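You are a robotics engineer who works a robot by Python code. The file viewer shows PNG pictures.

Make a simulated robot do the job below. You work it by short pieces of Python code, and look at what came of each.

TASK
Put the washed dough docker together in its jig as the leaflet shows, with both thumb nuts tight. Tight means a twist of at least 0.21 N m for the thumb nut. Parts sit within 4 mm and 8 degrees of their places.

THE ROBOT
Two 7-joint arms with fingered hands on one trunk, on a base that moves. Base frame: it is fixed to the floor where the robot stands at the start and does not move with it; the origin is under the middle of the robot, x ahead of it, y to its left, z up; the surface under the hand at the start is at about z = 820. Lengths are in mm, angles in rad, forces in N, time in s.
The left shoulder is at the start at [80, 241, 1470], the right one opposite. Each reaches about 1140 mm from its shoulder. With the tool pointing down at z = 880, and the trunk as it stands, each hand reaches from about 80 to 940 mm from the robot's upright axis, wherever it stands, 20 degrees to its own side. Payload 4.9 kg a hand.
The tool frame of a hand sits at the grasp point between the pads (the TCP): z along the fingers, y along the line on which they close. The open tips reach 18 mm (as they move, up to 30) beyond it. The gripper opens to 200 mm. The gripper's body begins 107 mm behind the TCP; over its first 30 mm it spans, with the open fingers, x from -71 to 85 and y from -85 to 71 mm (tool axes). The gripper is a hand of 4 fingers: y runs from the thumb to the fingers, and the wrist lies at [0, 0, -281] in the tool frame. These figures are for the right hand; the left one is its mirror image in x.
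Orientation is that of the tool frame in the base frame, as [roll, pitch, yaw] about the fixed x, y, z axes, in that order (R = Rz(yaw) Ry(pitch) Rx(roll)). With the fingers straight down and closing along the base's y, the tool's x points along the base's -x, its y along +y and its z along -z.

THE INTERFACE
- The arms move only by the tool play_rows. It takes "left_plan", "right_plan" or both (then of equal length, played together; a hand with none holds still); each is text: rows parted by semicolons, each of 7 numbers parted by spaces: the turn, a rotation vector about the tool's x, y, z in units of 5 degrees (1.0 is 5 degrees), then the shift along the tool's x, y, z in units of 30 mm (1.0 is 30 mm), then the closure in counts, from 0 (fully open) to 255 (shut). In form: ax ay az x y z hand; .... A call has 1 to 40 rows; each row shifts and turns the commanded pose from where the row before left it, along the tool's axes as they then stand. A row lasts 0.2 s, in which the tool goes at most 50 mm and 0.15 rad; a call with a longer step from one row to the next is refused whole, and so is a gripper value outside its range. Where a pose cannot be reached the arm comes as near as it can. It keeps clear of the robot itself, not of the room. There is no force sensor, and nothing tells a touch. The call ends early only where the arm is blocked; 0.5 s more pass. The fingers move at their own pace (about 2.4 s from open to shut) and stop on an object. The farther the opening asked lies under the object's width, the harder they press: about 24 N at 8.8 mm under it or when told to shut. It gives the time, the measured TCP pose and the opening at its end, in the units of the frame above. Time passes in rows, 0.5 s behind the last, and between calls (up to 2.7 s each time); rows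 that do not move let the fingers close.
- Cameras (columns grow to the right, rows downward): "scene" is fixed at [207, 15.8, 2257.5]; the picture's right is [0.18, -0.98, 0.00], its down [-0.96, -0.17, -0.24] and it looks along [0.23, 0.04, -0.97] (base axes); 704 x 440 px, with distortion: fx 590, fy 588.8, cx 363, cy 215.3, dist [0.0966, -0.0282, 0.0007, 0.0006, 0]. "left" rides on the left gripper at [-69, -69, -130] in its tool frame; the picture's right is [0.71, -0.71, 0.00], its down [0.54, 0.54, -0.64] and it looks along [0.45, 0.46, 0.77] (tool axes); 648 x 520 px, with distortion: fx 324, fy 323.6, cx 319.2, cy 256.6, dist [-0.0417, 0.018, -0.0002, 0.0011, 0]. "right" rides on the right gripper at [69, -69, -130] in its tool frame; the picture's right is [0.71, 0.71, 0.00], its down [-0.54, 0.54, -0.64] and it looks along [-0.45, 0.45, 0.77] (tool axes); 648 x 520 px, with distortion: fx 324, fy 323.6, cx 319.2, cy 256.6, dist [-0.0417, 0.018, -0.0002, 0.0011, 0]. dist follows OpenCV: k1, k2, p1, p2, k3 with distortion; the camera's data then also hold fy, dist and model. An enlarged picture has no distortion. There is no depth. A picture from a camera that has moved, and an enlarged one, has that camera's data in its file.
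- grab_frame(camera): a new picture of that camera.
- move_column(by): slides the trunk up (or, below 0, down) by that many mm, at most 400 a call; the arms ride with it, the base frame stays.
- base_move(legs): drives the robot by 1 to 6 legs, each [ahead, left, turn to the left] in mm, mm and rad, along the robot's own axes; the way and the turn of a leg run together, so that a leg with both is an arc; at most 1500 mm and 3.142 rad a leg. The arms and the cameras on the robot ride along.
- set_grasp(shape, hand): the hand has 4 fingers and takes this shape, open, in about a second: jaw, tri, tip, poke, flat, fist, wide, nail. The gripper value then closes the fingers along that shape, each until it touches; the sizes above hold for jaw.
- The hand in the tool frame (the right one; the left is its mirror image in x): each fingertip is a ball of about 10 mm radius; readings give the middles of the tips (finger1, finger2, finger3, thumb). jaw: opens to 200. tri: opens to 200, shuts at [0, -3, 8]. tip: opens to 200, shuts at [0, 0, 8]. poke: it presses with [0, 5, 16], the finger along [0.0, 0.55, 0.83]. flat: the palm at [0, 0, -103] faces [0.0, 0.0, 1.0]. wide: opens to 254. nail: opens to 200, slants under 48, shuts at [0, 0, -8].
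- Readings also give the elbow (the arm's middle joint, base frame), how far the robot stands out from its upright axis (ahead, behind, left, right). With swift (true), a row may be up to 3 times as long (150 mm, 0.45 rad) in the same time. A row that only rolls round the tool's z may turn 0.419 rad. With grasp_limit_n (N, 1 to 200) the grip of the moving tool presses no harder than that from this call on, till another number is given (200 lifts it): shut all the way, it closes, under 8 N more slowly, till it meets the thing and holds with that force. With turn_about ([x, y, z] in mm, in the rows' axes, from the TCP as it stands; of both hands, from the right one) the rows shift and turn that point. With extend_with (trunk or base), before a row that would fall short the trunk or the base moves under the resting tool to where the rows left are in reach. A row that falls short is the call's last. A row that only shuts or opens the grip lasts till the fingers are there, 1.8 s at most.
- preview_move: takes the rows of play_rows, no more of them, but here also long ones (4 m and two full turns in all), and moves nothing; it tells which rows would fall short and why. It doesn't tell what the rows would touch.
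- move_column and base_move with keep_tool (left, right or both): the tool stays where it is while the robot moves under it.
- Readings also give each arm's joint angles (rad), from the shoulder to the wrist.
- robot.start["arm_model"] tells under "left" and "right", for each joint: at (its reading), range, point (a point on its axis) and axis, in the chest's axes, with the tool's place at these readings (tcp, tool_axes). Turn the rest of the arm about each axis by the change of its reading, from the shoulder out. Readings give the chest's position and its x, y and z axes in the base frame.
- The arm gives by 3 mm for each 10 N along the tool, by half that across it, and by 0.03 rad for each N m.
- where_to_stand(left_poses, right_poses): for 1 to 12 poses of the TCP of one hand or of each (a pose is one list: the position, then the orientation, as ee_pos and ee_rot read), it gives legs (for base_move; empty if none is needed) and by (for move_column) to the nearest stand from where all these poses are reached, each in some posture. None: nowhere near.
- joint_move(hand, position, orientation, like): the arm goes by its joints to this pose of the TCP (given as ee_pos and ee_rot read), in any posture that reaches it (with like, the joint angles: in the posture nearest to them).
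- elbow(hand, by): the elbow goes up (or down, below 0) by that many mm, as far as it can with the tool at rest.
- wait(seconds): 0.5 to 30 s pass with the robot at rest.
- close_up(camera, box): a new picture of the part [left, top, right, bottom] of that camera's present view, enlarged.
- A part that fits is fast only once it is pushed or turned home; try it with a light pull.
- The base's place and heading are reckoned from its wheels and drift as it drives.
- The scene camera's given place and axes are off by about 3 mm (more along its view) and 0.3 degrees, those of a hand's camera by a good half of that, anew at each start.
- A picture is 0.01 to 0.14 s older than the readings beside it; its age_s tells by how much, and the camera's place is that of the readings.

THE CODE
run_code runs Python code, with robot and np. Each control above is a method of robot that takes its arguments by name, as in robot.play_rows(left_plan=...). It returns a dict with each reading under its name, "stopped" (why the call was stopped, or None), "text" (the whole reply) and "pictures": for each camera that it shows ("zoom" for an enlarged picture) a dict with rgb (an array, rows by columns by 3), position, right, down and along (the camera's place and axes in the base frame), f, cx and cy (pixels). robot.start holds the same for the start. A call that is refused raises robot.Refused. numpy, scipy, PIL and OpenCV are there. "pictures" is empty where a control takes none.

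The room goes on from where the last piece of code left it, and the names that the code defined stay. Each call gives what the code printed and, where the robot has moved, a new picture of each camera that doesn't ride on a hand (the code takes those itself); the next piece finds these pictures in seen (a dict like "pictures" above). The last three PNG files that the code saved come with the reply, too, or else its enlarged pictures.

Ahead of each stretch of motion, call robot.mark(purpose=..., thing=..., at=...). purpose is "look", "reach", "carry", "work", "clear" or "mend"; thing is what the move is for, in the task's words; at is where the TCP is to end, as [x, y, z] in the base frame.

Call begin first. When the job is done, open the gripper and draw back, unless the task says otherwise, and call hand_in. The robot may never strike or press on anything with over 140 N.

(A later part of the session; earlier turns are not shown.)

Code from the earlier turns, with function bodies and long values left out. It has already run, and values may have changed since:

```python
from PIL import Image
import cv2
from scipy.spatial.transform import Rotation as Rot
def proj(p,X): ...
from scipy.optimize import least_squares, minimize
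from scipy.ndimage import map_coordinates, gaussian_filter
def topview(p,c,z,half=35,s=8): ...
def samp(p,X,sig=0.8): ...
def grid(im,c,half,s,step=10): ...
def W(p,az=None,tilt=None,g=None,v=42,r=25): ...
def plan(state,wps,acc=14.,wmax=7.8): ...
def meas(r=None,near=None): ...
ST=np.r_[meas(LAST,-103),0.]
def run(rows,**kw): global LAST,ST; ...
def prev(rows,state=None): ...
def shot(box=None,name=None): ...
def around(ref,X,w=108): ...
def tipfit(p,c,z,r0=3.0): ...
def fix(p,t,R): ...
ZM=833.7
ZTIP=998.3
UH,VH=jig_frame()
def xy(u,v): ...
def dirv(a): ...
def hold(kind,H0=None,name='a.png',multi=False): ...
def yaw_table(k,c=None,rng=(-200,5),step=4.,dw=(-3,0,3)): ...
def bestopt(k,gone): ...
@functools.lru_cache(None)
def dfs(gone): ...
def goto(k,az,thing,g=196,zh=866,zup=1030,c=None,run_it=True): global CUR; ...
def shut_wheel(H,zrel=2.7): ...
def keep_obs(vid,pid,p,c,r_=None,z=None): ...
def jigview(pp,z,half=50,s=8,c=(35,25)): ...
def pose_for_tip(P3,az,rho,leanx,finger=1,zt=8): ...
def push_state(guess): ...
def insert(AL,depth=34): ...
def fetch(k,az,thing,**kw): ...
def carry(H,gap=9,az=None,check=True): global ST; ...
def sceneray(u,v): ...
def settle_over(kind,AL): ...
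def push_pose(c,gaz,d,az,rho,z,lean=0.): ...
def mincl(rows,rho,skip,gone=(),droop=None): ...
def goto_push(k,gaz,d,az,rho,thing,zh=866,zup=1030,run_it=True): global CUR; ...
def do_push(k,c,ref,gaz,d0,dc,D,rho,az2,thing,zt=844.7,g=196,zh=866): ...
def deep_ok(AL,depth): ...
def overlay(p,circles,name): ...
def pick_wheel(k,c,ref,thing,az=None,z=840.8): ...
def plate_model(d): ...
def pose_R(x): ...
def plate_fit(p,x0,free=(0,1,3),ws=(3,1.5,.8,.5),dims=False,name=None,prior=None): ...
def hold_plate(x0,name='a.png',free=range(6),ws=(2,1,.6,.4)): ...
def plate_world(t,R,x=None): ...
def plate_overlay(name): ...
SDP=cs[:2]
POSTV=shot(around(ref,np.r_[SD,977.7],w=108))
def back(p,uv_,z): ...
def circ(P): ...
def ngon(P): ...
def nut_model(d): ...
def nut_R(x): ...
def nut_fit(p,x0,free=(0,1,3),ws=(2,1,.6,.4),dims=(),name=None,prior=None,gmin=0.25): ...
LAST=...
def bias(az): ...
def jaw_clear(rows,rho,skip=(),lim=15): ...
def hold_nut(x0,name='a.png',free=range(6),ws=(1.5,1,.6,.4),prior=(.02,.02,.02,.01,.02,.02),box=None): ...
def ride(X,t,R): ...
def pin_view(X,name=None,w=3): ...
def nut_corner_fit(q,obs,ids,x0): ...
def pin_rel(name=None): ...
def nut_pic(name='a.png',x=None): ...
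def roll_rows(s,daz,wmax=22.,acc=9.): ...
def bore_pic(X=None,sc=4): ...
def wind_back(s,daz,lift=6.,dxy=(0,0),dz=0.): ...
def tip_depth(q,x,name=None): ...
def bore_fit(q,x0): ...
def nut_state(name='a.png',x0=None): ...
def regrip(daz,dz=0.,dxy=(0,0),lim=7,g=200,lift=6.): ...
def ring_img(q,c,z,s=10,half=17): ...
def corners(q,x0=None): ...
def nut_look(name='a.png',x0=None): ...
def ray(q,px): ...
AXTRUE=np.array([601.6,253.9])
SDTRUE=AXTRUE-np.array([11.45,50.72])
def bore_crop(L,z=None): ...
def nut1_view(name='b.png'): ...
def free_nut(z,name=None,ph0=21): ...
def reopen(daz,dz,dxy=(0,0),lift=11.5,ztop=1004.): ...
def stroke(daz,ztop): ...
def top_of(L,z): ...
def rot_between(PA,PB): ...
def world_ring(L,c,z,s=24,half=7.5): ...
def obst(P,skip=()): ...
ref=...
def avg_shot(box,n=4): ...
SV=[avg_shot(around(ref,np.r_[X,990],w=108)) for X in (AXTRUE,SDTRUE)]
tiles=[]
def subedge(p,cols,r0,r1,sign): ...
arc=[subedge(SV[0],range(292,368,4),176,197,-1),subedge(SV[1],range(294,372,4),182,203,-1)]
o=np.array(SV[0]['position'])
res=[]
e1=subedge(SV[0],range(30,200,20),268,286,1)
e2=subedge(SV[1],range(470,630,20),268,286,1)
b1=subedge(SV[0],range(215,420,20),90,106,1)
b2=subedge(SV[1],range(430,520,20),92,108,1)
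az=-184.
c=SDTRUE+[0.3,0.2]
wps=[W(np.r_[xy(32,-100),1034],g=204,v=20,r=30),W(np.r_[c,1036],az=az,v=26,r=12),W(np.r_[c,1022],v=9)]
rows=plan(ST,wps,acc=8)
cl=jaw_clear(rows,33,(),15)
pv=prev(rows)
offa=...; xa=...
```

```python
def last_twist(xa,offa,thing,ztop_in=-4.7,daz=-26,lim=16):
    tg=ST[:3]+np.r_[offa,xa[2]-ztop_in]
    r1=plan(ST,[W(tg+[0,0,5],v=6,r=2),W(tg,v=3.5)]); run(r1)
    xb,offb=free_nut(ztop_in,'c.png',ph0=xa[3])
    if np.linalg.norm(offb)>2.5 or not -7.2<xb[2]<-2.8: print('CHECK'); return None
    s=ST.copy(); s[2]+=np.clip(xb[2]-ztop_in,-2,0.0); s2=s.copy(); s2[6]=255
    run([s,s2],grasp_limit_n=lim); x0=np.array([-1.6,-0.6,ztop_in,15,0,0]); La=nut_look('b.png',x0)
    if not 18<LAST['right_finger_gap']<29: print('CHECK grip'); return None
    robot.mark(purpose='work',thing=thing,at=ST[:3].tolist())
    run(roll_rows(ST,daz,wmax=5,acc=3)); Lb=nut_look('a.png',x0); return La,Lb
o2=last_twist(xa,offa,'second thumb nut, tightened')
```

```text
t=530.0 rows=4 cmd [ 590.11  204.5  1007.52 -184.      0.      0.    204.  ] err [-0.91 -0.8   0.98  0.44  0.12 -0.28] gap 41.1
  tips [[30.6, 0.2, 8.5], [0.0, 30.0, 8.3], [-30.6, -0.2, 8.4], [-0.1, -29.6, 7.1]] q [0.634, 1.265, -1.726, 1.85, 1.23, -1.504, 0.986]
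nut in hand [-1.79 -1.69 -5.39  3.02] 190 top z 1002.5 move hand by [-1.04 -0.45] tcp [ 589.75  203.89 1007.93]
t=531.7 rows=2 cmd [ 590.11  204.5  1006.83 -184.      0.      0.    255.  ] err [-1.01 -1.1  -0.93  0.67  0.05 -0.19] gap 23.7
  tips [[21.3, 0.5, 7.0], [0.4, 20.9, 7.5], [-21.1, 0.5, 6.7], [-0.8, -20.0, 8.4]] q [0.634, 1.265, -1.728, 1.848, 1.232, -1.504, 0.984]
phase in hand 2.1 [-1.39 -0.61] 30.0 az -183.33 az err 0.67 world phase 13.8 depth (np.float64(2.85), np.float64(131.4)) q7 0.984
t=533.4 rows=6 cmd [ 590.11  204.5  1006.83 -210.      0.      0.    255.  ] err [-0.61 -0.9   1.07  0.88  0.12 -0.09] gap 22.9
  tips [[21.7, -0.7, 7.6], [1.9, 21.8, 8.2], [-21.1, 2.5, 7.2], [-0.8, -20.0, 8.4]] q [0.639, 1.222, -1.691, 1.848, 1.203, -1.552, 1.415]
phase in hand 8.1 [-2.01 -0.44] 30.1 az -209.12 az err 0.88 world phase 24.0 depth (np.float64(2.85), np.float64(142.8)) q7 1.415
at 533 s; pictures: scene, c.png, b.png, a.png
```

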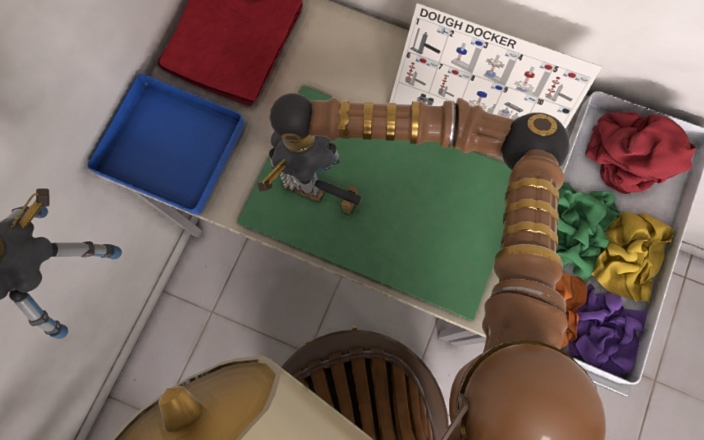

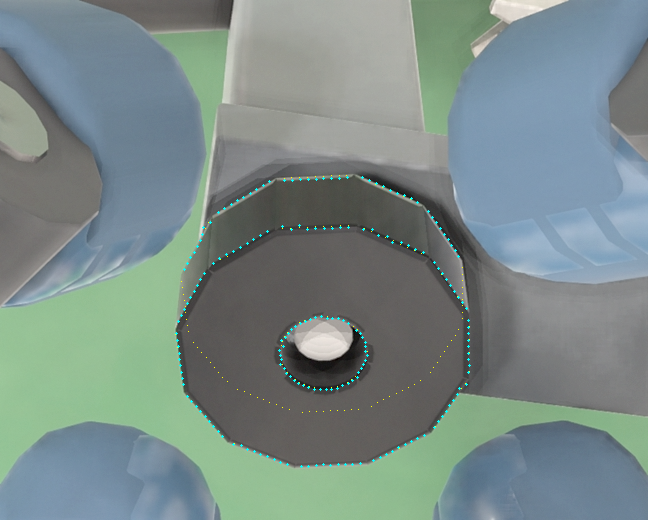

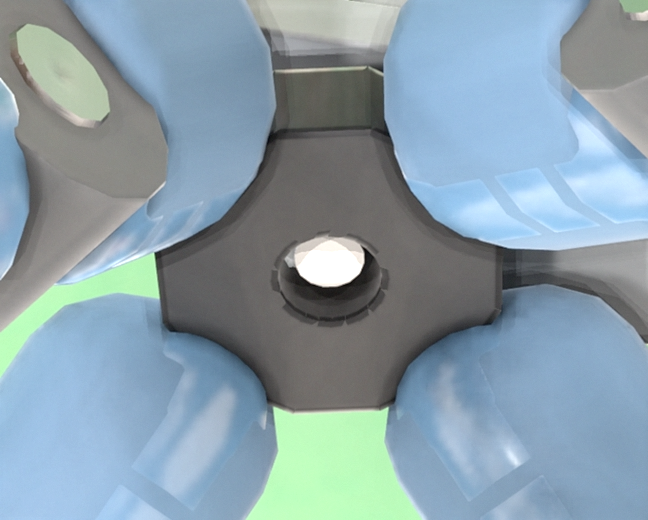

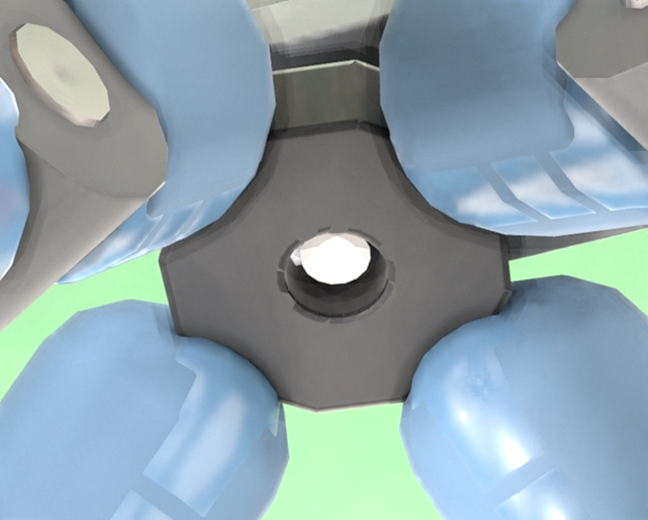

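```python
def retwist(back=31,daz=-33,lim=18,dz=0.,dxy=(0,0),ztop_in=-4.7):
    s=ST.copy(); s[6]=208
    rb=roll_rows(s,back,wmax=8.4,acc=5); f=np.linspace(0,1,len(rb)+1)[1:]; rb[:,2]+=dz*f; rb[:,:2]+=np.outer(f,dxy); s2=rb[-1].copy(); s2[6]=255
    run(np.r_[[s],rb,[s2]],grasp_limit_n=lim); x0=np.array([-1.6,-0.6,ztop_in,15,0,0]); La=nut_look('b.png',x0)
    if not 18<LAST['right_finger_gap']<29: print('CHECK grip'); return None
    run(roll_rows(ST,daz,wmax=6,acc=3)); Lb=nut_look('a.png',x0); return La,Lb
o3=retwist(back=30,daz=-32,dz=-0.6)
```

```text
t=537.5 rows=7 cmd [ 590.11  204.5  1006.23 -180.      0.      0.    255.  ] err [-2.51 -0.7   0.87  0.1  -0.27  0.14] gap 25.1
  tips [[20.4, -0.1, 7.9], [-0.6, 22.6, 7.0], [-22.6, 0.5, 7.5], [-0.4, -19.9, 7.4]] q [0.628, 1.271, -1.737, 1.852, 1.227, -1.503, 0.932]
phase in hand 11.6 [-0.38  0.05] 30.05 az -179.9 az err 0.1 world phase 26.7 depth (np.float64(2.75), np.float64(120.5)) q7 0.932
t=539.2 rows=7 cmd [ 590.11  204.5  1006.23 -212.      0.      0.    255.  ] err [-0.01 -1.5   2.27  0.88  0.13 -0.14] gap 24.7
  tips [[20.4, -3.1, 7.4], [4.3, 22.0, 7.4], [-19.3, 4.3, 7.0], [0.2, -18.9, 6.4]] q [0.639, 1.215, -1.686, 1.848, 1.194, -1.557, 1.449]
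phase in hand 2.1 [-0.58  0.14] 30.45 az -211.12 az err 0.88 world phase 16.0 depth (np.float64(3.05), np.float64(69.2)) q7 1.449
at 539 s; pictures: scene, b.png, a.png
```

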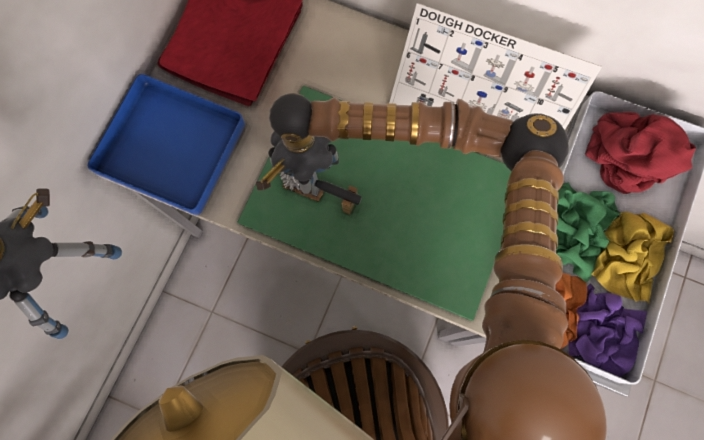

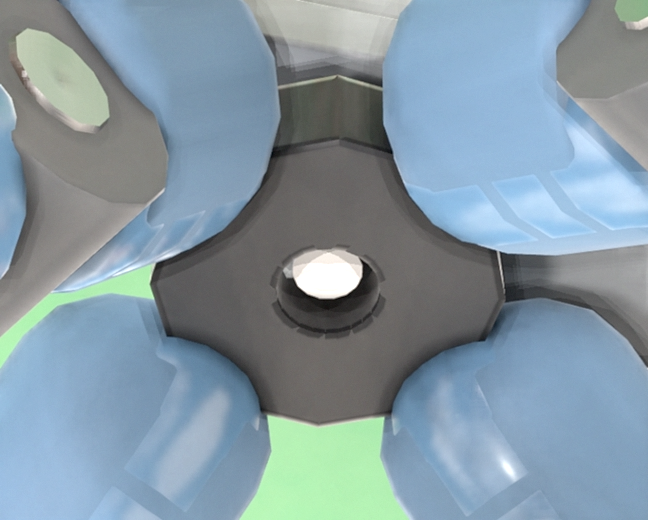

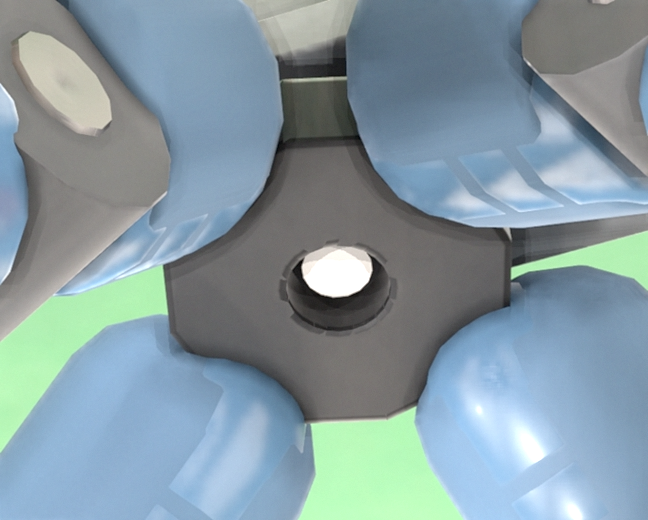

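```python
run(roll_rows(ST,-6,wmax=2.5,acc=2)); Lj=nut_look('a.png',np.array([-1.6,-0.6,-4.7,15,0,0])); qA=np.array(LAST['right_joint angles'])
```

```text
t=540.2 rows=3 cmd [ 590.11  204.5  1006.23 -218.      0.      0.    255.  ] err [-0.61  0.    1.17  1.15 -0.22  0.08] gap 24.4
  tips [[19.9, -0.4, 8.3], [1.7, 21.9, 6.9], [-21.4, 1.9, 7.5], [0.2, -18.9, 6.4]] q [0.635, 1.201, -1.676, 1.847, 1.182, -1.576, 1.548]
phase in hand 28.9 [-0.71  0.29] 30.04 az -216.85 az err 1.15 world phase 7.0 depth (np.float64(2.75), np.float64(136.5)) q7 1.548
at 540 s; pictures: scene, a.png
```

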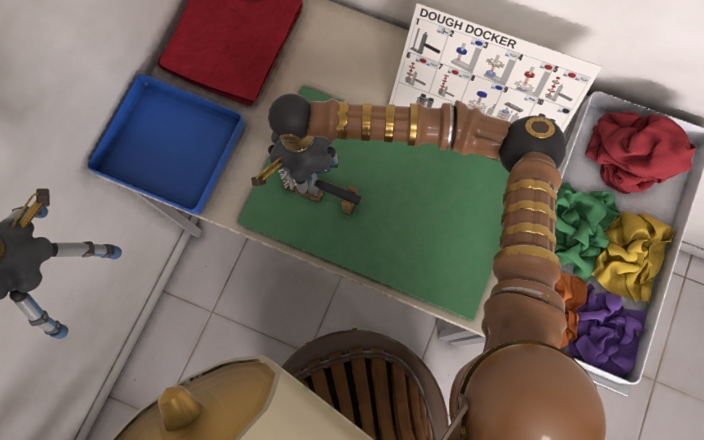

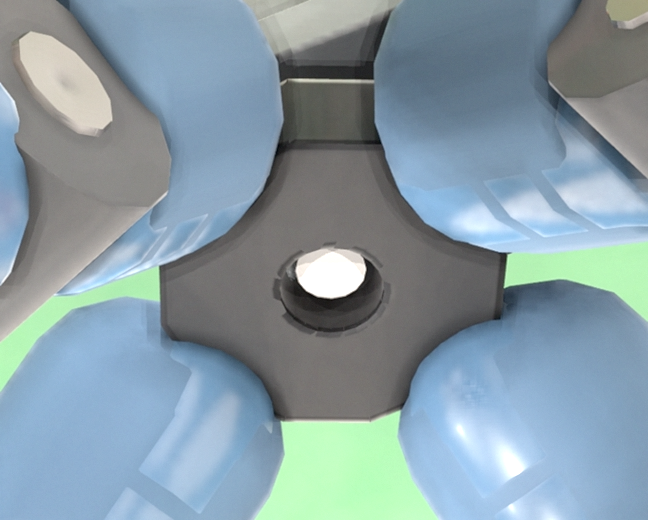

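```python
def yaw_between(FA,FB):
    """rotation of the hand about its own axis between two full pictures, from the still background"""
    ga,gb=[gaussian_filter(np.asarray(p['rgb']).astype(float),(1,1,0)) for p in (FA,FB)]
    qa=fix(FA,np.zeros(3),np.diag([-1.,1,-1])); o=np.array(qa['position'])
    g=np.arange(-520,520,3.); GX,GY=np.meshgrid(g,g); X=np.stack([GX.ravel(),GY.ravel(),np.full(GX.size,ZM-meas()[2])],1)
    v=(X-o)@np.array(qa['along']); X=X[v>0.6*np.linalg.norm(X-o,axis=1)]; u=proj(qa,X)
    m=(u[:,0]>8)&(u[:,0]<640)&(u[:,1]>8)&((u[:,1]<140)|(((u[:,0]<60)|(u[:,0]>590))&(u[:,1]<300)))&(np.hypot(X[:,0],X[:,1])>130); X=X[m]; u=u[m]
    f=lambda im,u:np.stack([map_coordinates(im[...,i],[u[:,1],u[:,0]],order=1) for i in range(3)],1)
    A=f(ga,u)
    def res(p):
        R=Rot.from_euler('z',p[0],degrees=True).as_matrix(); return (f(gb,proj(qa,X@R.T+[p[1],p[2],0]))*p[3]-A).ravel()
    s=least_squares(res,[0.3,0,0,1],loss='cauchy',f_scale=4,x_scale=[0.3,1,1,0.05],diff_step=None); return s.x
def let_go(g=213):
    FA=robot.grab_frame(camera='right')['pictures']['right']; qA=np.array(LAST['right_joint angles']); La=nut_look('c.png',np.array([-1.6,-0.6,-4.7,15,0,0]))
    s=ST.copy(); s[6]=g; run([s]); FB=robot.grab_frame(camera='right')['pictures']['right']
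    y=yaw_between(FA,FB); print('spring-back',y.round(2),'-> N m',round(np.radians(y[0])/0.03,2),'joints',(np.array(LAST['right_joint angles'])-qA).round(3).tolist())
    return nut_look('a.png',np.array([-1.6,-0.6,-4.7,15,0,0]))
Lk=let_go(); x=nut1_view('b.png')
```

```text
phase in hand 28.9 [-0.71  0.29] 30.04 az -216.85 az err 1.15 world phase 7.0 depth (np.float64(2.75), np.float64(136.3)) q7 1.548
t=542.2 rows=1 cmd [ 590.11  204.5  1006.23 -218.      0.      0.    213.  ] err [-1.11 -0.3   1.17  0.29 -0.11  0.16] gap 33.4
  tips [[24.8, -0.2, 7.1], [2.2, 24.0, 6.5], [-25.0, 1.5, 6.9], [-0.3, -23.5, 6.8]] q [0.637, 1.199, -1.676, 1.848, 1.178, -1.576, 1.56]
spring-back [0.68 0.11 0.09 1.  ] -> N m 0.39 joints [0.002, -0.002, 0.0, 0.001, -0.004, 0.0, 0.012]
phase in hand 13.8 [-3.74  1.22] 28.69 az -217.71 az err 0.29 world phase 21.1 depth (np.float64(8.2), np.float64(1.8)) q7 1.56
first nut now [ 595.58  254.77 1007.21   17.34] 70 then [ 599.94  253.99 1001.06   16.63] 169
at 542 s; pictures: scene, c.png, a.png, b.png
```

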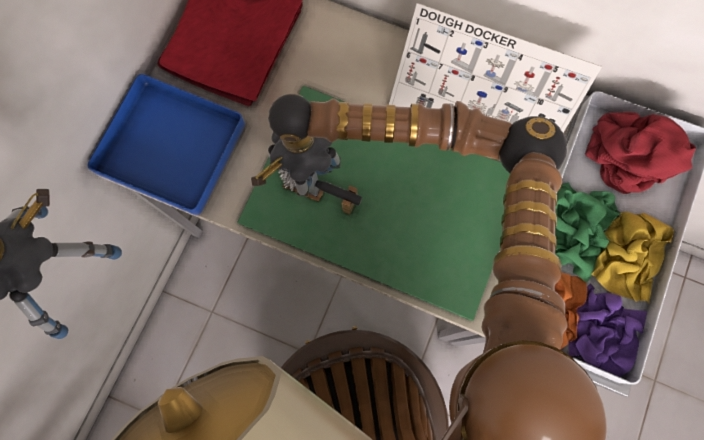

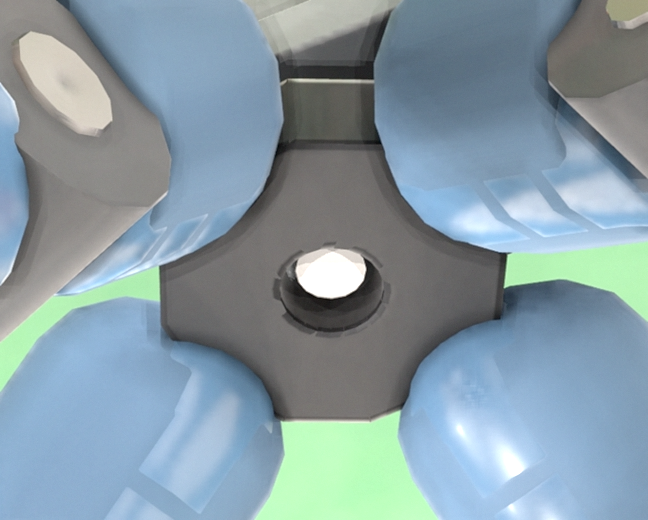

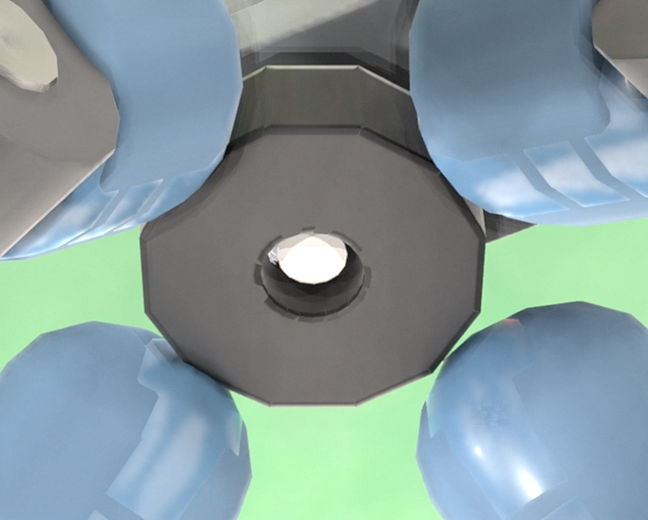

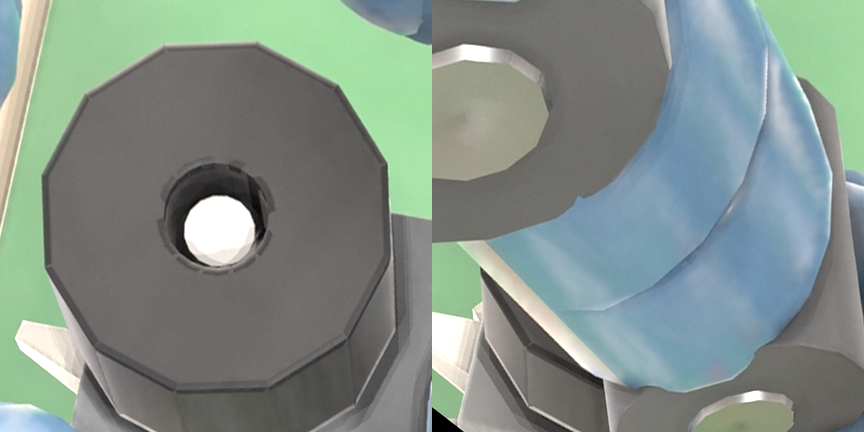

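```python
robot.mark(purpose='reach',thing='first thumb nut, to check that it holds',at=np.r_[AXTRUE,1006].tolist())
c=ST[:2]+(AXTRUE-SDTRUE)+[0,0.3]
wps=[W(ST[:3]+[0,0,21],v=9,r=7),W(np.r_[c,1027],az=-190,g=204,v=18,r=5),W(np.r_[c,1020.5],v=6)]
rows=plan(ST,wps,acc=7); s=rows.copy(); s[:,2]+=1; print(jaw_clear(s[1:],28,(),10),prev(rows))
run(rows); xa,offa=free_nut(1000.8-meas()[2],'a.png',ph0=12); print('world phase',(xa[3]+meas()[3]+135)%30)
```

```text
{'nut1': (7.8, 'f3', 6), 'nut2': (7.2, 'f3', 0)} every row is in reach
t=544.1 rows=8 cmd [ 601.56  255.52 1020.5  -190.      0.      0.    204.  ] err [-1.76 -0.22  2.2   0.13 -0.25  0.1 ] gap 40.0
  tips [[29.3, 0.2, 8.9], [-0.1, 29.1, 8.7], [-29.6, 0.0, 7.7], [-0.8, -28.5, 8.4]] q [0.513, 1.272, -1.663, 1.726, 1.253, -1.527, 1.079]
nut in hand [ -0.65  -2.63 -20.31  11.75] 150 top z 1001.9 move hand by [-1.21 -1.82] tcp [ 600.84  255.28 1022.22]
world phase 16.880280356981388
at 544 s; pictures: scene, a.png
```

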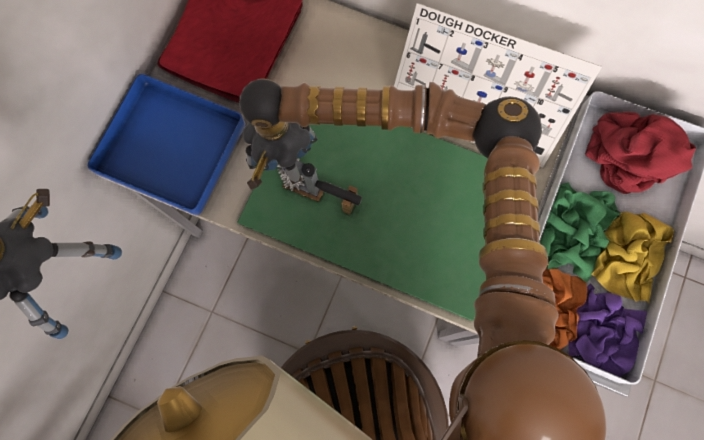

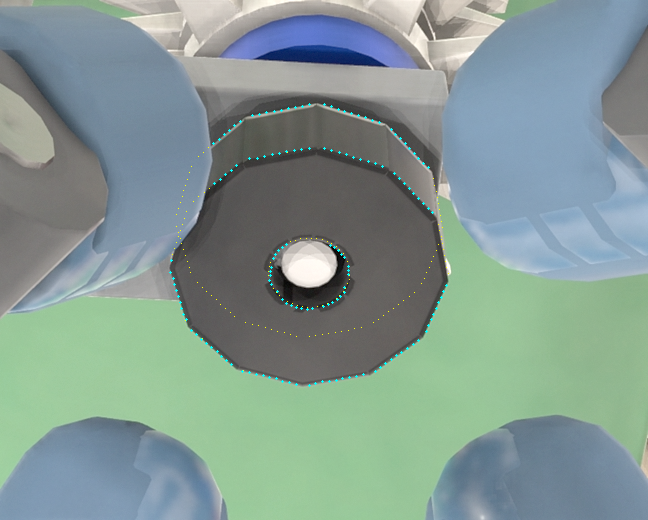

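```python
x0=np.array([-1.6,-0.6,-4.9,15,0,0])
tg=ST[:3]+np.r_[offa*0.85,xa[2]+4.9-0.6]
run(plan(ST,[W(tg+[0,0,5],v=6,r=2),W(tg,v=3.5)])); xb,offb=free_nut(-4.9,'c.png',ph0=12)
if np.linalg.norm(offb)<2.5 and -7.2<xb[2]<-3.2:
    s=ST.copy(); s[2]+=np.clip(xb[2]+4.9,-1.5,0); s2=s.copy(); s2[6]=255
    run([s,s2],grasp_limit_n=16); La=nut_look('b.png',x0); FA=robot.grab_frame(camera='right')['pictures']['right']
    if 18<LAST['right_finger_gap']<29:
        robot.mark(purpose='work',thing='first thumb nut, light check that it holds',at=ST[:3].tolist())
        run(roll_rows(ST,6,wmax=2.2,acc=2)); Lb=nut_look('a.png',x0)
```

```text
t=545.3 rows=4 cmd [ 600.53  253.97 1004.49 -190.      0.      0.    204.  ] err [ 0.97 -0.47  1.81  0.13 -0.25  0.1 ] gap 40.0
  tips [[29.3, 0.2, 8.9], [-0.1, 29.1, 8.7], [-29.6, 0.0, 7.7], [-0.8, -28.5, 8.4]] q [0.517, 1.251, -1.679, 1.719, 1.229, -1.513, 1.075]
nut in hand [-1.5  -0.38 -4.38 11.82] 179 top z 1001.7 move hand by [0.15 0.17] tcp [ 601.33  253.19 1006.12]
t=547.2 rows=2 cmd [ 600.53  253.97 1004.49 -190.      0.      0.    255.  ] err [-0.83 -0.97 -0.29 -0.09 -0.27  0.02] gap 24.9
  tips [[20.9, 0.0, 8.4], [0.0, 21.9, 7.2], [-20.9, 0.0, 6.7], [0.1, -20.1, 6.7]] q [0.518, 1.25, -1.679, 1.719, 1.229, -1.513, 1.077]
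phase in hand 12.3 [-0.92 -0.06] 30.07 az -190.09 az err -0.09 world phase 17.2 depth (np.float64(1.7), np.float64(167.7)) q7 1.077
t=548.2 rows=3 cmd [ 600.53  253.97 1004.49 -184.      0.      0.    255.  ] err [-3.23 -0.77  0.41 -0.08 -0.31  0.04] gap 24.9
  tips [[20.7, 1.1, 7.6], [-1.5, 21.4, 7.5], [-21.2, -0.8, 8.2], [0.1, -20.1, 6.7]] q [0.515, 1.267, -1.695, 1.719, 1.244, -1.497, 0.981]
phase in hand 6.8 [-0.53  0.11] 30.11 az -184.08 az err -0.08 world phase 17.7 depth (np.float64(1.65), np.float64(163.9)) q7 0.981
at 548 s; pictures: scene, c.png, b.png, a.png
```

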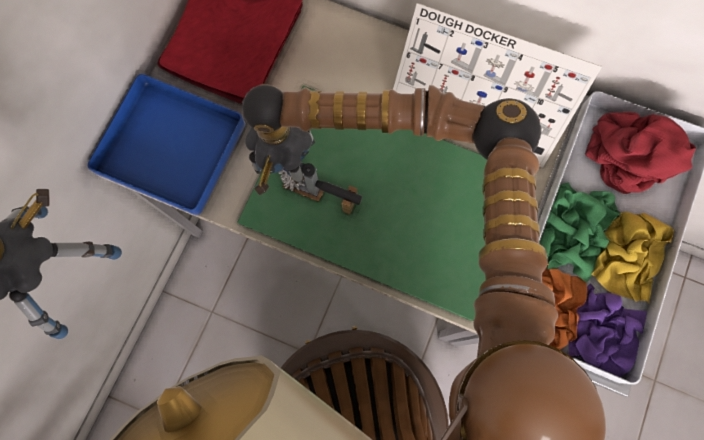

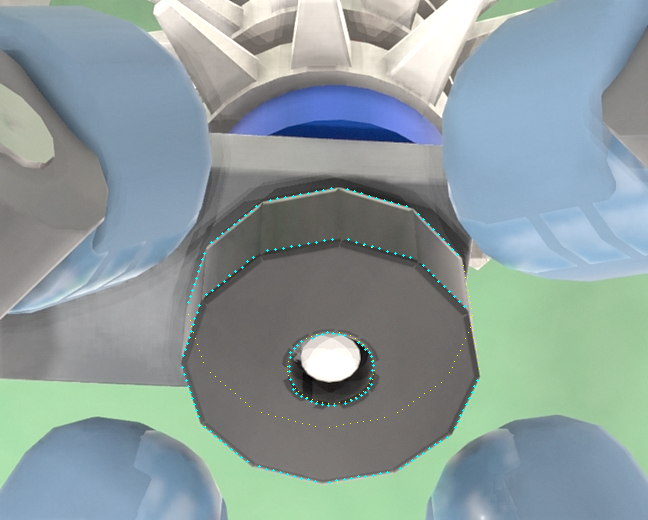

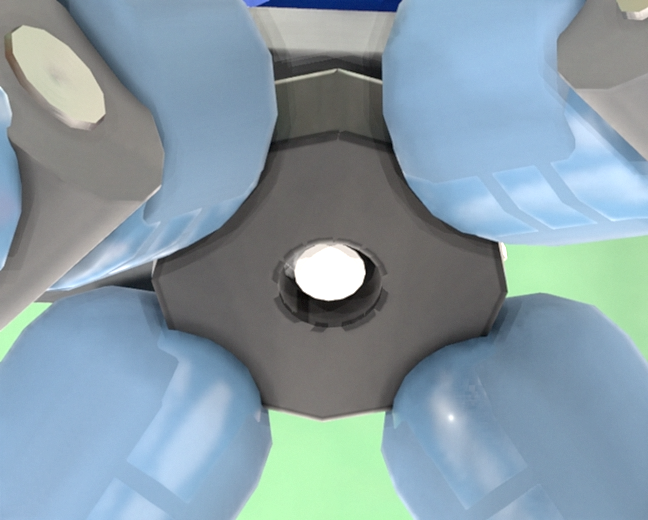

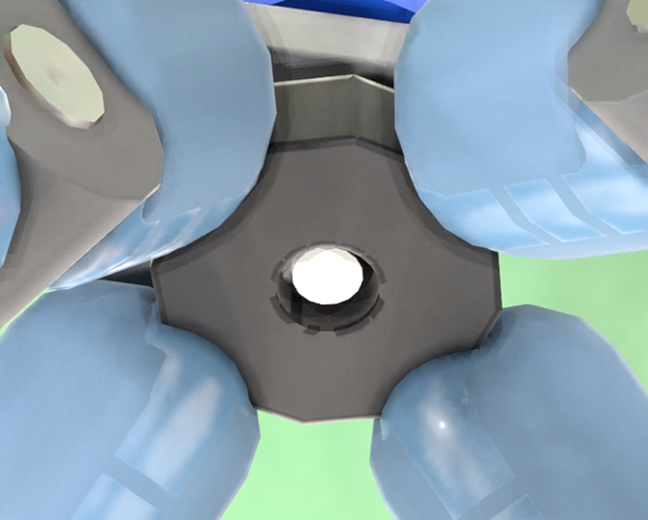

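```python
run(roll_rows(ST,7,wmax=2.6,acc=2)); Lb=nut_look('a.png',x0)
```

```text
t=549.3 rows=4 cmd [ 600.53  253.97 1004.49 -177.      0.      0.    255.  ] err [-2.73 -0.67  0.61 -0.49 -0.1   0.14] gap 25.0
  tips [[20.7, 1.1, 7.6], [-2.3, 22.1, 8.2], [-22.5, -1.9, 8.7], [-0.4, -20.6, 6.4]] q [0.515, 1.274, -1.698, 1.717, 1.251, -1.491, 0.864]
phase in hand 15.2 [-3.05  2.69] 28.92 az -177.49 az err -0.49 world phase 2.7 depth (np.float64(8.6), np.float64(5.5)) q7 0.864
at 549 s; pictures: scene, a.png
```

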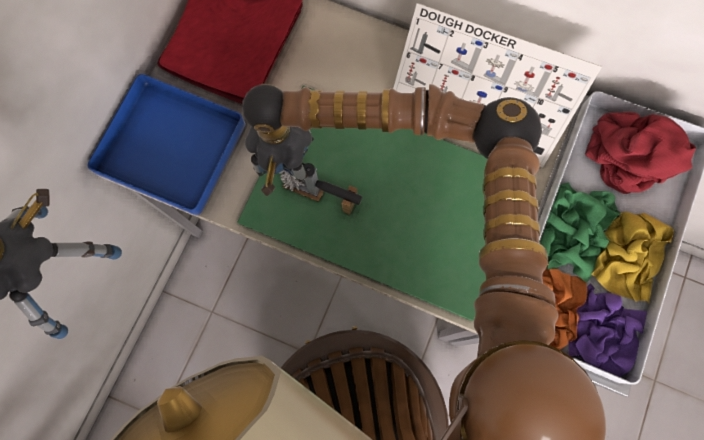

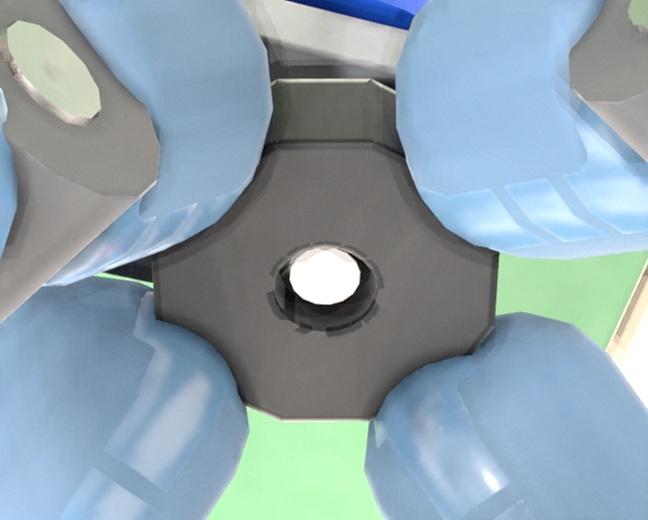

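```python
p=POSTV; ct,rt,et=tipfit(p,SDP,ZTIP); print('tip',ct,rt,et,'camera',p['position'])
cc=ct.copy(); tt=topview(p,cc,977.7,9,45).astype(float); im=(255*np.clip((tt-30)/120,0,1)).astype(np.uint8).copy(); n=im.shape[0]
for z,col in ((977.7,(255,255,0)),):
    cv2.circle(im,(n//2,n//2),int(4*45),col,1)
Image.fromarray(grid(im,cc,9,45,2)).save('a.png')
o=np.array(p['position']); azc=np.arctan2(o[1]-ct[1],o[0]-ct[0]); an=azc+np.radians(np.linspace(-70,70,41))
zs=np.arange(974.5,980.5,0.05)
for R_ in (3.9,4.0,4.1):
    sc=[np.nanmean(np.linalg.norm(samp(p,np.stack([ct[0]+(R_+.12)*np.cos(an),ct[1]+(R_+.12)*np.sin(an),np.full(41,z)],1))-samp(p,np.stack([ct[0]+(R_-.12)*np.cos(an),ct[1]+(R_-.12)*np.sin(an),np.full(41,z)],1)),axis=1)) for z in zs]
    print(R_,'base z',zs[int(np.argmax(sc))].round(2),max(sc).round(1))
```

```text
tip [590.17 202.  ] 2.987987962910354 0.028073886929514513 camera [ 646.67  147.72 1174.1 ]
3.9 base z 979.2 20.1
4.0 base z 979.55 20.3
4.1 base z 979.95 20.0
at 549 s; pictures: a.png
```

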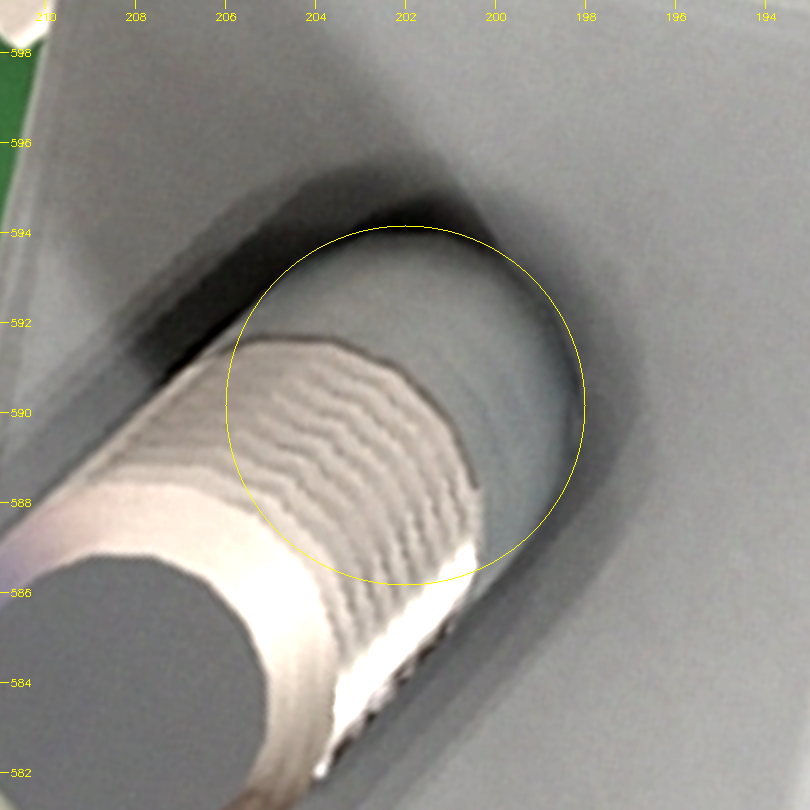

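```python
robot.mark(purpose='work',thing='first thumb nut, tightened',at=ST[:3].tolist())
run(roll_rows(ST,-34,wmax=6,acc=3)); Lk=let_go(g=210)
```

```text
t=551.2 rows=7 cmd [ 600.53  253.97 1004.49 -211.      0.      0.    255.  ] err [ 0.87 -0.97 -0.29  0.51 -0.17 -0.16] gap 24.7
  tips [[20.8, -4.6, 7.8], [6.2, 21.0, 6.9], [-18.6, 5.6, 7.1], [0.1, -19.7, 6.9]] q [0.524, 1.216, -1.648, 1.719, 1.201, -1.546, 1.422]
phase in hand 14.2 [ 0.78 -2.89] 29.48 az -210.49 az err 0.51 world phase 28.7 depth (np.float64(4.3), np.float64(5.2)) q7 1.422
t=552.7 rows=1 cmd [ 600.53  253.97 1004.49 -211.      0.      0.    210.  ] err [-0.53 -0.57  1.61  0.51 -0.2  -0.05] gap 35.2
  tips [[26.7, -1.2, 8.4], [0.7, 28.1, 8.9], [-26.9, -0.3, 8.4], [-0.1, -26.8, 8.5]] q [0.522, 1.216, -1.648, 1.719, 1.203, -1.548, 1.422]
spring-back [-0.11  0.17 -0.47  1.02] -> N m -0.06 joints [-0.002, 0.0, 0.0, 0.0, 0.002, -0.002, 0.0]
phase in hand 17.6 [ 0.37 -2.8 ] 28.91 az -210.49 az err 0.51 world phase 2.1 depth (np.float64(5.25), np.float64(3.1)) q7 1.422
at 553 s; pictures: scene, c.png, a.png
```

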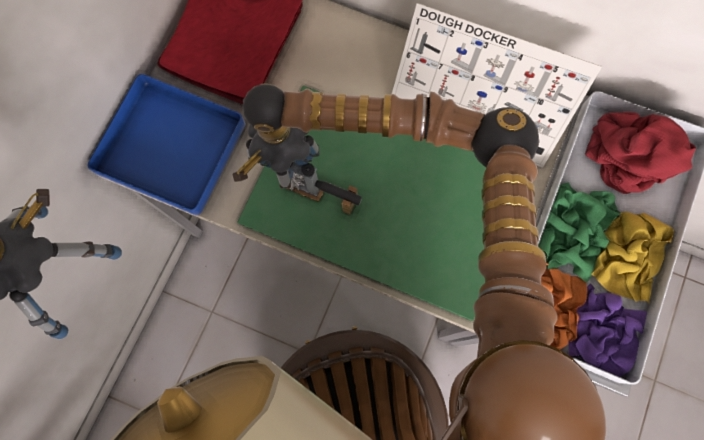

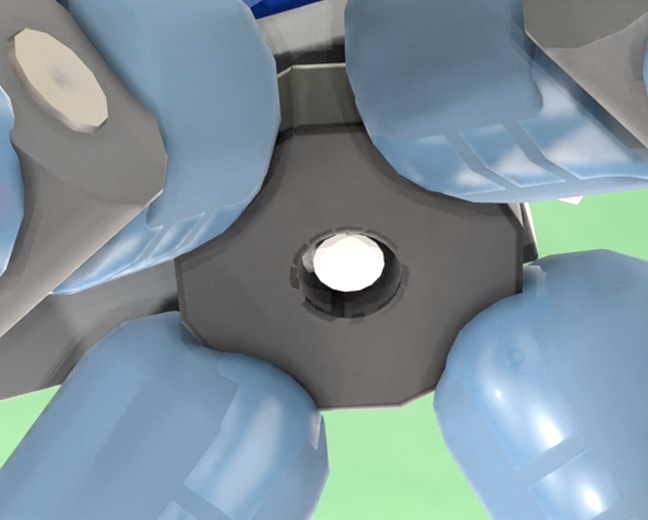

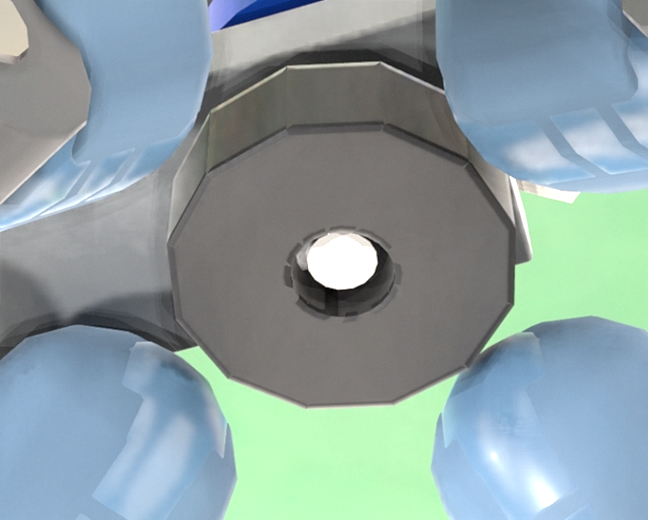

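```python
robot.mark(purpose='reach',thing='second thumb nut, for its last twist',at=np.r_[SDTRUE,1007].tolist())
c=ST[:2]-(AXTRUE-SDTRUE)+[0.3,0.3]
wps=[W(ST[:3]+[0,0,22],v=9,r=7),W(np.r_[c,1027],az=-181,g=206,v=18,r=5),W(np.r_[c,1019.5],v=6)]
rows=plan(ST,wps,acc=7); s=rows.copy(); s[:,2]+=1; print(jaw_clear(s[1:],28,(),10),prev(rows))
run(rows); xa,offa=free_nut(1001.6-meas()[2],'c.png',ph0=23.5); print('world phase',(xa[3]+meas()[3]+135)%30)
def phase_of(q,z,c0=(-1.4,-0.5)):
    best=None
    for ph in (0,7.5,15,22.5):
        for dx,dy in ((0,0),(1.2,-1.2),(-1.2,1.2)):
            r=corners(q,np.array([c0[0]+dx,c0[1]+dy,z,0,0,0])) if ph==0 else None
            if r and (best is None or abs(r[2]-29.9)<abs(best[2]-29.9)): best=r
    return best
if np.linalg.norm(offa)<3.5:
    tg=ST[:3]+np.r_[offa*0.85,xa[2]+4.7-0.6]
    run(plan(ST,[W(tg+[0,0,5],v=6,r=2),W(tg,v=3.5)])); xb,offb=free_nut(-4.7,'c.png',ph0=23.5)
    if np.linalg.norm(offb)<2.5 and -7.2<xb[2]<-3.0:
        s=ST.copy(); s[2]+=np.clip(xb[2]+4.7,-1.5,0); s2=s.copy(); s2[6]=255
        run([s,s2],grasp_limit_n=18); x0=np.array([-1.6,-0.6,-4.7,15,0,0]); La=nut_look('b.png',x0)
        if 18<LAST['right_finger_gap']<29:
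            robot.mark(purpose='work',thing='second thumb nut, tightened',at=ST[:3].tolist())
            run(roll_rows(ST,-37,wmax=2.6,acc=2)); Lb=nut_look('a.png',x0)
```

```text
{'nut1': (6.7, 'f2', 0), 'nut2': (6.1, 'f3', 7)} every row is in reach
t=554.8 rows=9 cmd [ 589.38  203.55 1019.5  -181.      0.      0.    206.  ] err [-2.28 -0.55  2.    0.24 -0.23 -0.22] gap 36.7
  tips [[29.2, 0.1, 8.3], [-0.4, 29.1, 8.8], [-29.0, 0.4, 7.3], [0.9, -28.0, 8.5]] q [0.635, 1.279, -1.712, 1.869, 1.244, -1.52, 0.951]
nut in hand [ -0.04   0.27 -19.72  22.86] 170 top z 1002.0 move hand by [ 1.61 -0.41] tcp [ 587.26  203.49 1021.68]
world phase 7.102212342439202
t=556.7 rows=4 cmd [ 590.75  203.2  1003.88 -181.      0.      0.    206.  ] err [ 0.05 -0.9   0.62  0.53  0.06 -0.11] gap 36.7
  tips [[29.2, 0.1, 8.3], [-0.4, 29.1, 8.8], [-29.0, 0.4, 7.3], [0.9, -28.0, 8.5]] q [0.635, 1.26, -1.73, 1.847, 1.223, -1.506, 0.93]
nut in hand [-3.45 -0.97 -2.54 23.06] 182 top z 1002.0 move hand by [-1.66  1.19] tcp [ 591.27  202.75 1004.56]
at 557 s; pictures: scene, c.png
```

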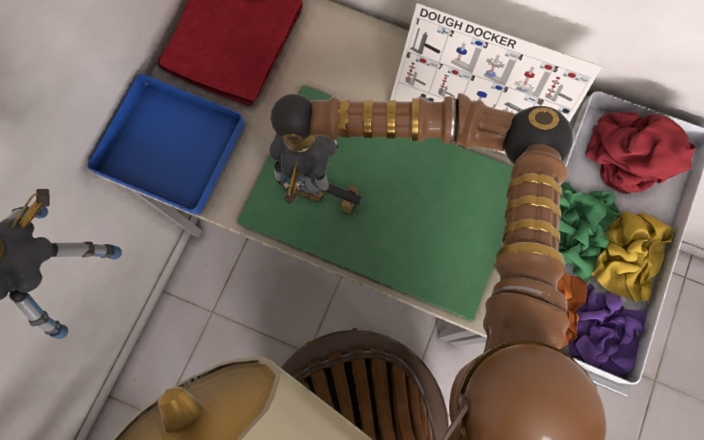

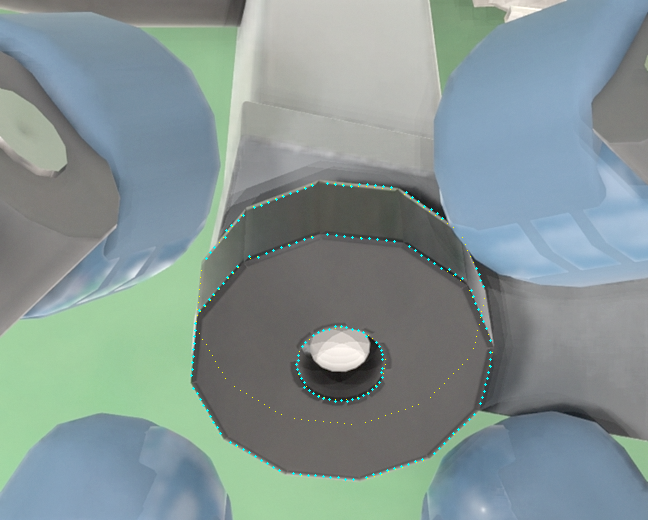

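```python
robot.mark(purpose='work',thing='second thumb nut',at=[589.55,204.1,1005.7])
s=ST.copy(); s[:3]+=[-1.2,0.9,1.8]; s2=s.copy(); s2[6]=255
run([s,s2],grasp_limit_n=18)
x0=np.array([-1.6,-0.6,-4.7,15,0,0]); La=nut_look('b.png',x0)
print(LAST['right_finger_gap'])
```

```text
t=558.6 rows=2 cmd [ 589.55  204.1  1005.68 -181.      0.      0.    255.  ] err [ 0.05 -1.   -0.18  0.76  0.02  0.1 ] gap 24.1
  tips [[22.3, -1.0, 7.5], [1.3, 20.5, 7.3], [-20.8, 0.9, 7.8], [-0.2, -21.2, 7.5]] q [0.63, 1.271, -1.735, 1.847, 1.232, -1.497, 0.932]
phase in hand 22.7 [-1.28 -0.35] 30.44 az -180.24 az err 0.76 world phase 7.5 depth (np.float64(2.7), np.float64(134.8)) q7 0.932
24.1
at 559 s; pictures: scene, b.png
```

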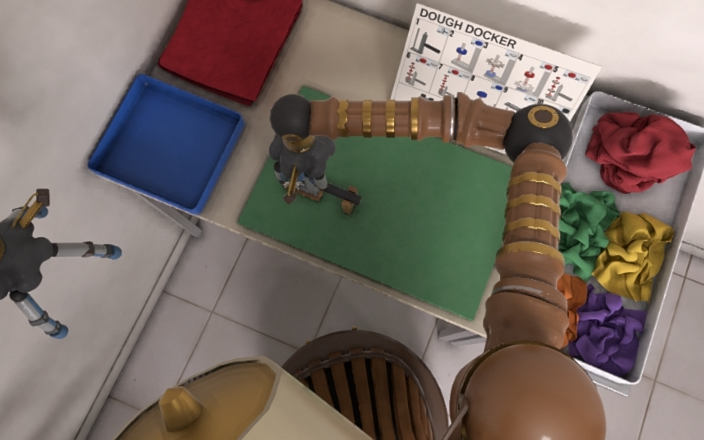

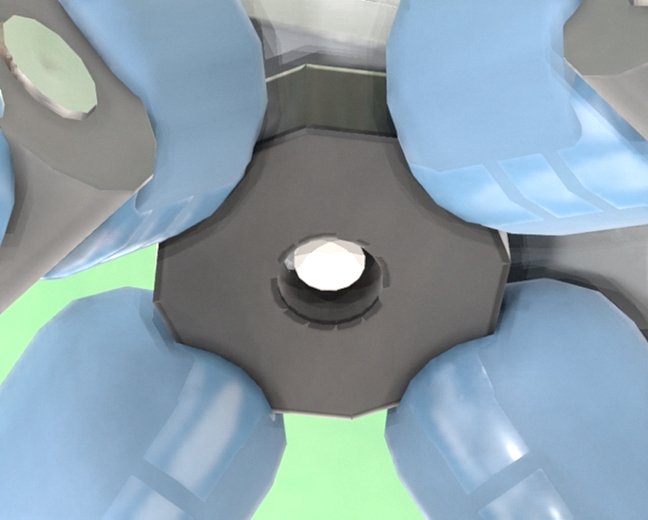

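```python
run(roll_rows(ST,-36,wmax=3.0,acc=2)); Lb=nut_look('a.png',x0)
```

```text
t=561.7 rows=13 cmd [ 589.55  204.1  1005.68 -217.      0.      0.    255.  ] err [-0.25 -0.1  -0.48  1.29  0.01  0.18] gap 24.3
  tips [[20.6, -1.6, 6.7], [2.1, 21.2, 7.7], [-20.2, 0.1, 6.3], [0.3, -20.4, 7.5]] q [0.637, 1.199, -1.677, 1.845, 1.182, -1.576, 1.525]
phase in hand 26.4 [-1.22 -0.36] 30.36 az -215.71 az err 1.29 world phase 5.7 depth (np.float64(2.7), np.float64(129.9)) q7 1.525
at 562 s; pictures: scene, a.png
```

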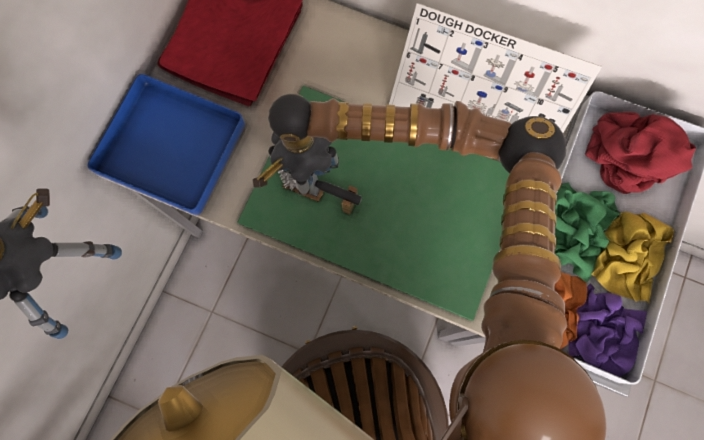

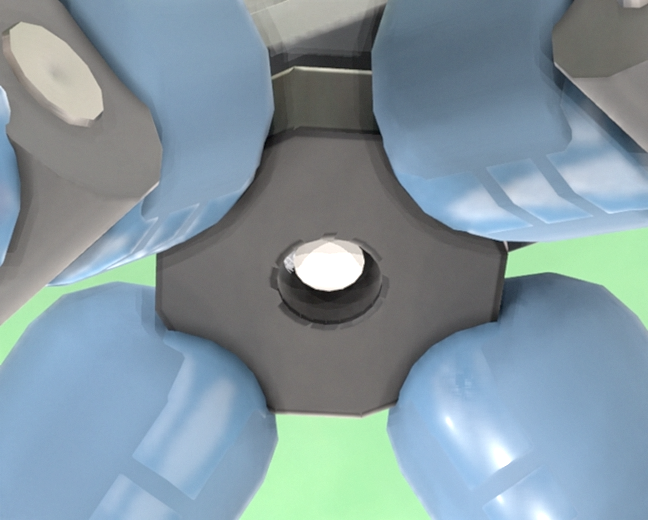

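```python
Lc=let_go(g=208)
```

```text
phase in hand 26.4 [-1.22 -0.36] 30.36 az -215.71 az err 1.29 world phase 5.7 depth (np.float64(2.7), np.float64(139.5)) q7 1.525
t=563.3 rows=1 cmd [ 589.55  204.1  1005.68 -217.      0.      0.    208.  ] err [-0.95  0.8   1.72  0.26  0.04 -0.05] gap 36.5
  tips [[28.1, 0.0, 7.6], [0.1, 27.9, 8.4], [-28.7, -0.1, 8.0], [0.1, -28.6, 7.8]] q [0.641, 1.196, -1.672, 1.847, 1.182, -1.574, 1.538]
spring-back [ 1.11  2.62 -0.94  1.08] -> N m 0.64 joints [0.004, -0.003, 0.005, 0.002, 0.0, 0.002, 0.013]
phase in hand 13.6 [-3.4   1.91] 28.93 az -216.74 az err 0.26 world phase 21.9 depth (np.float64(4.8), np.float64(1.5)) q7 1.538
at 563 s; pictures: scene, c.png, a.png
```

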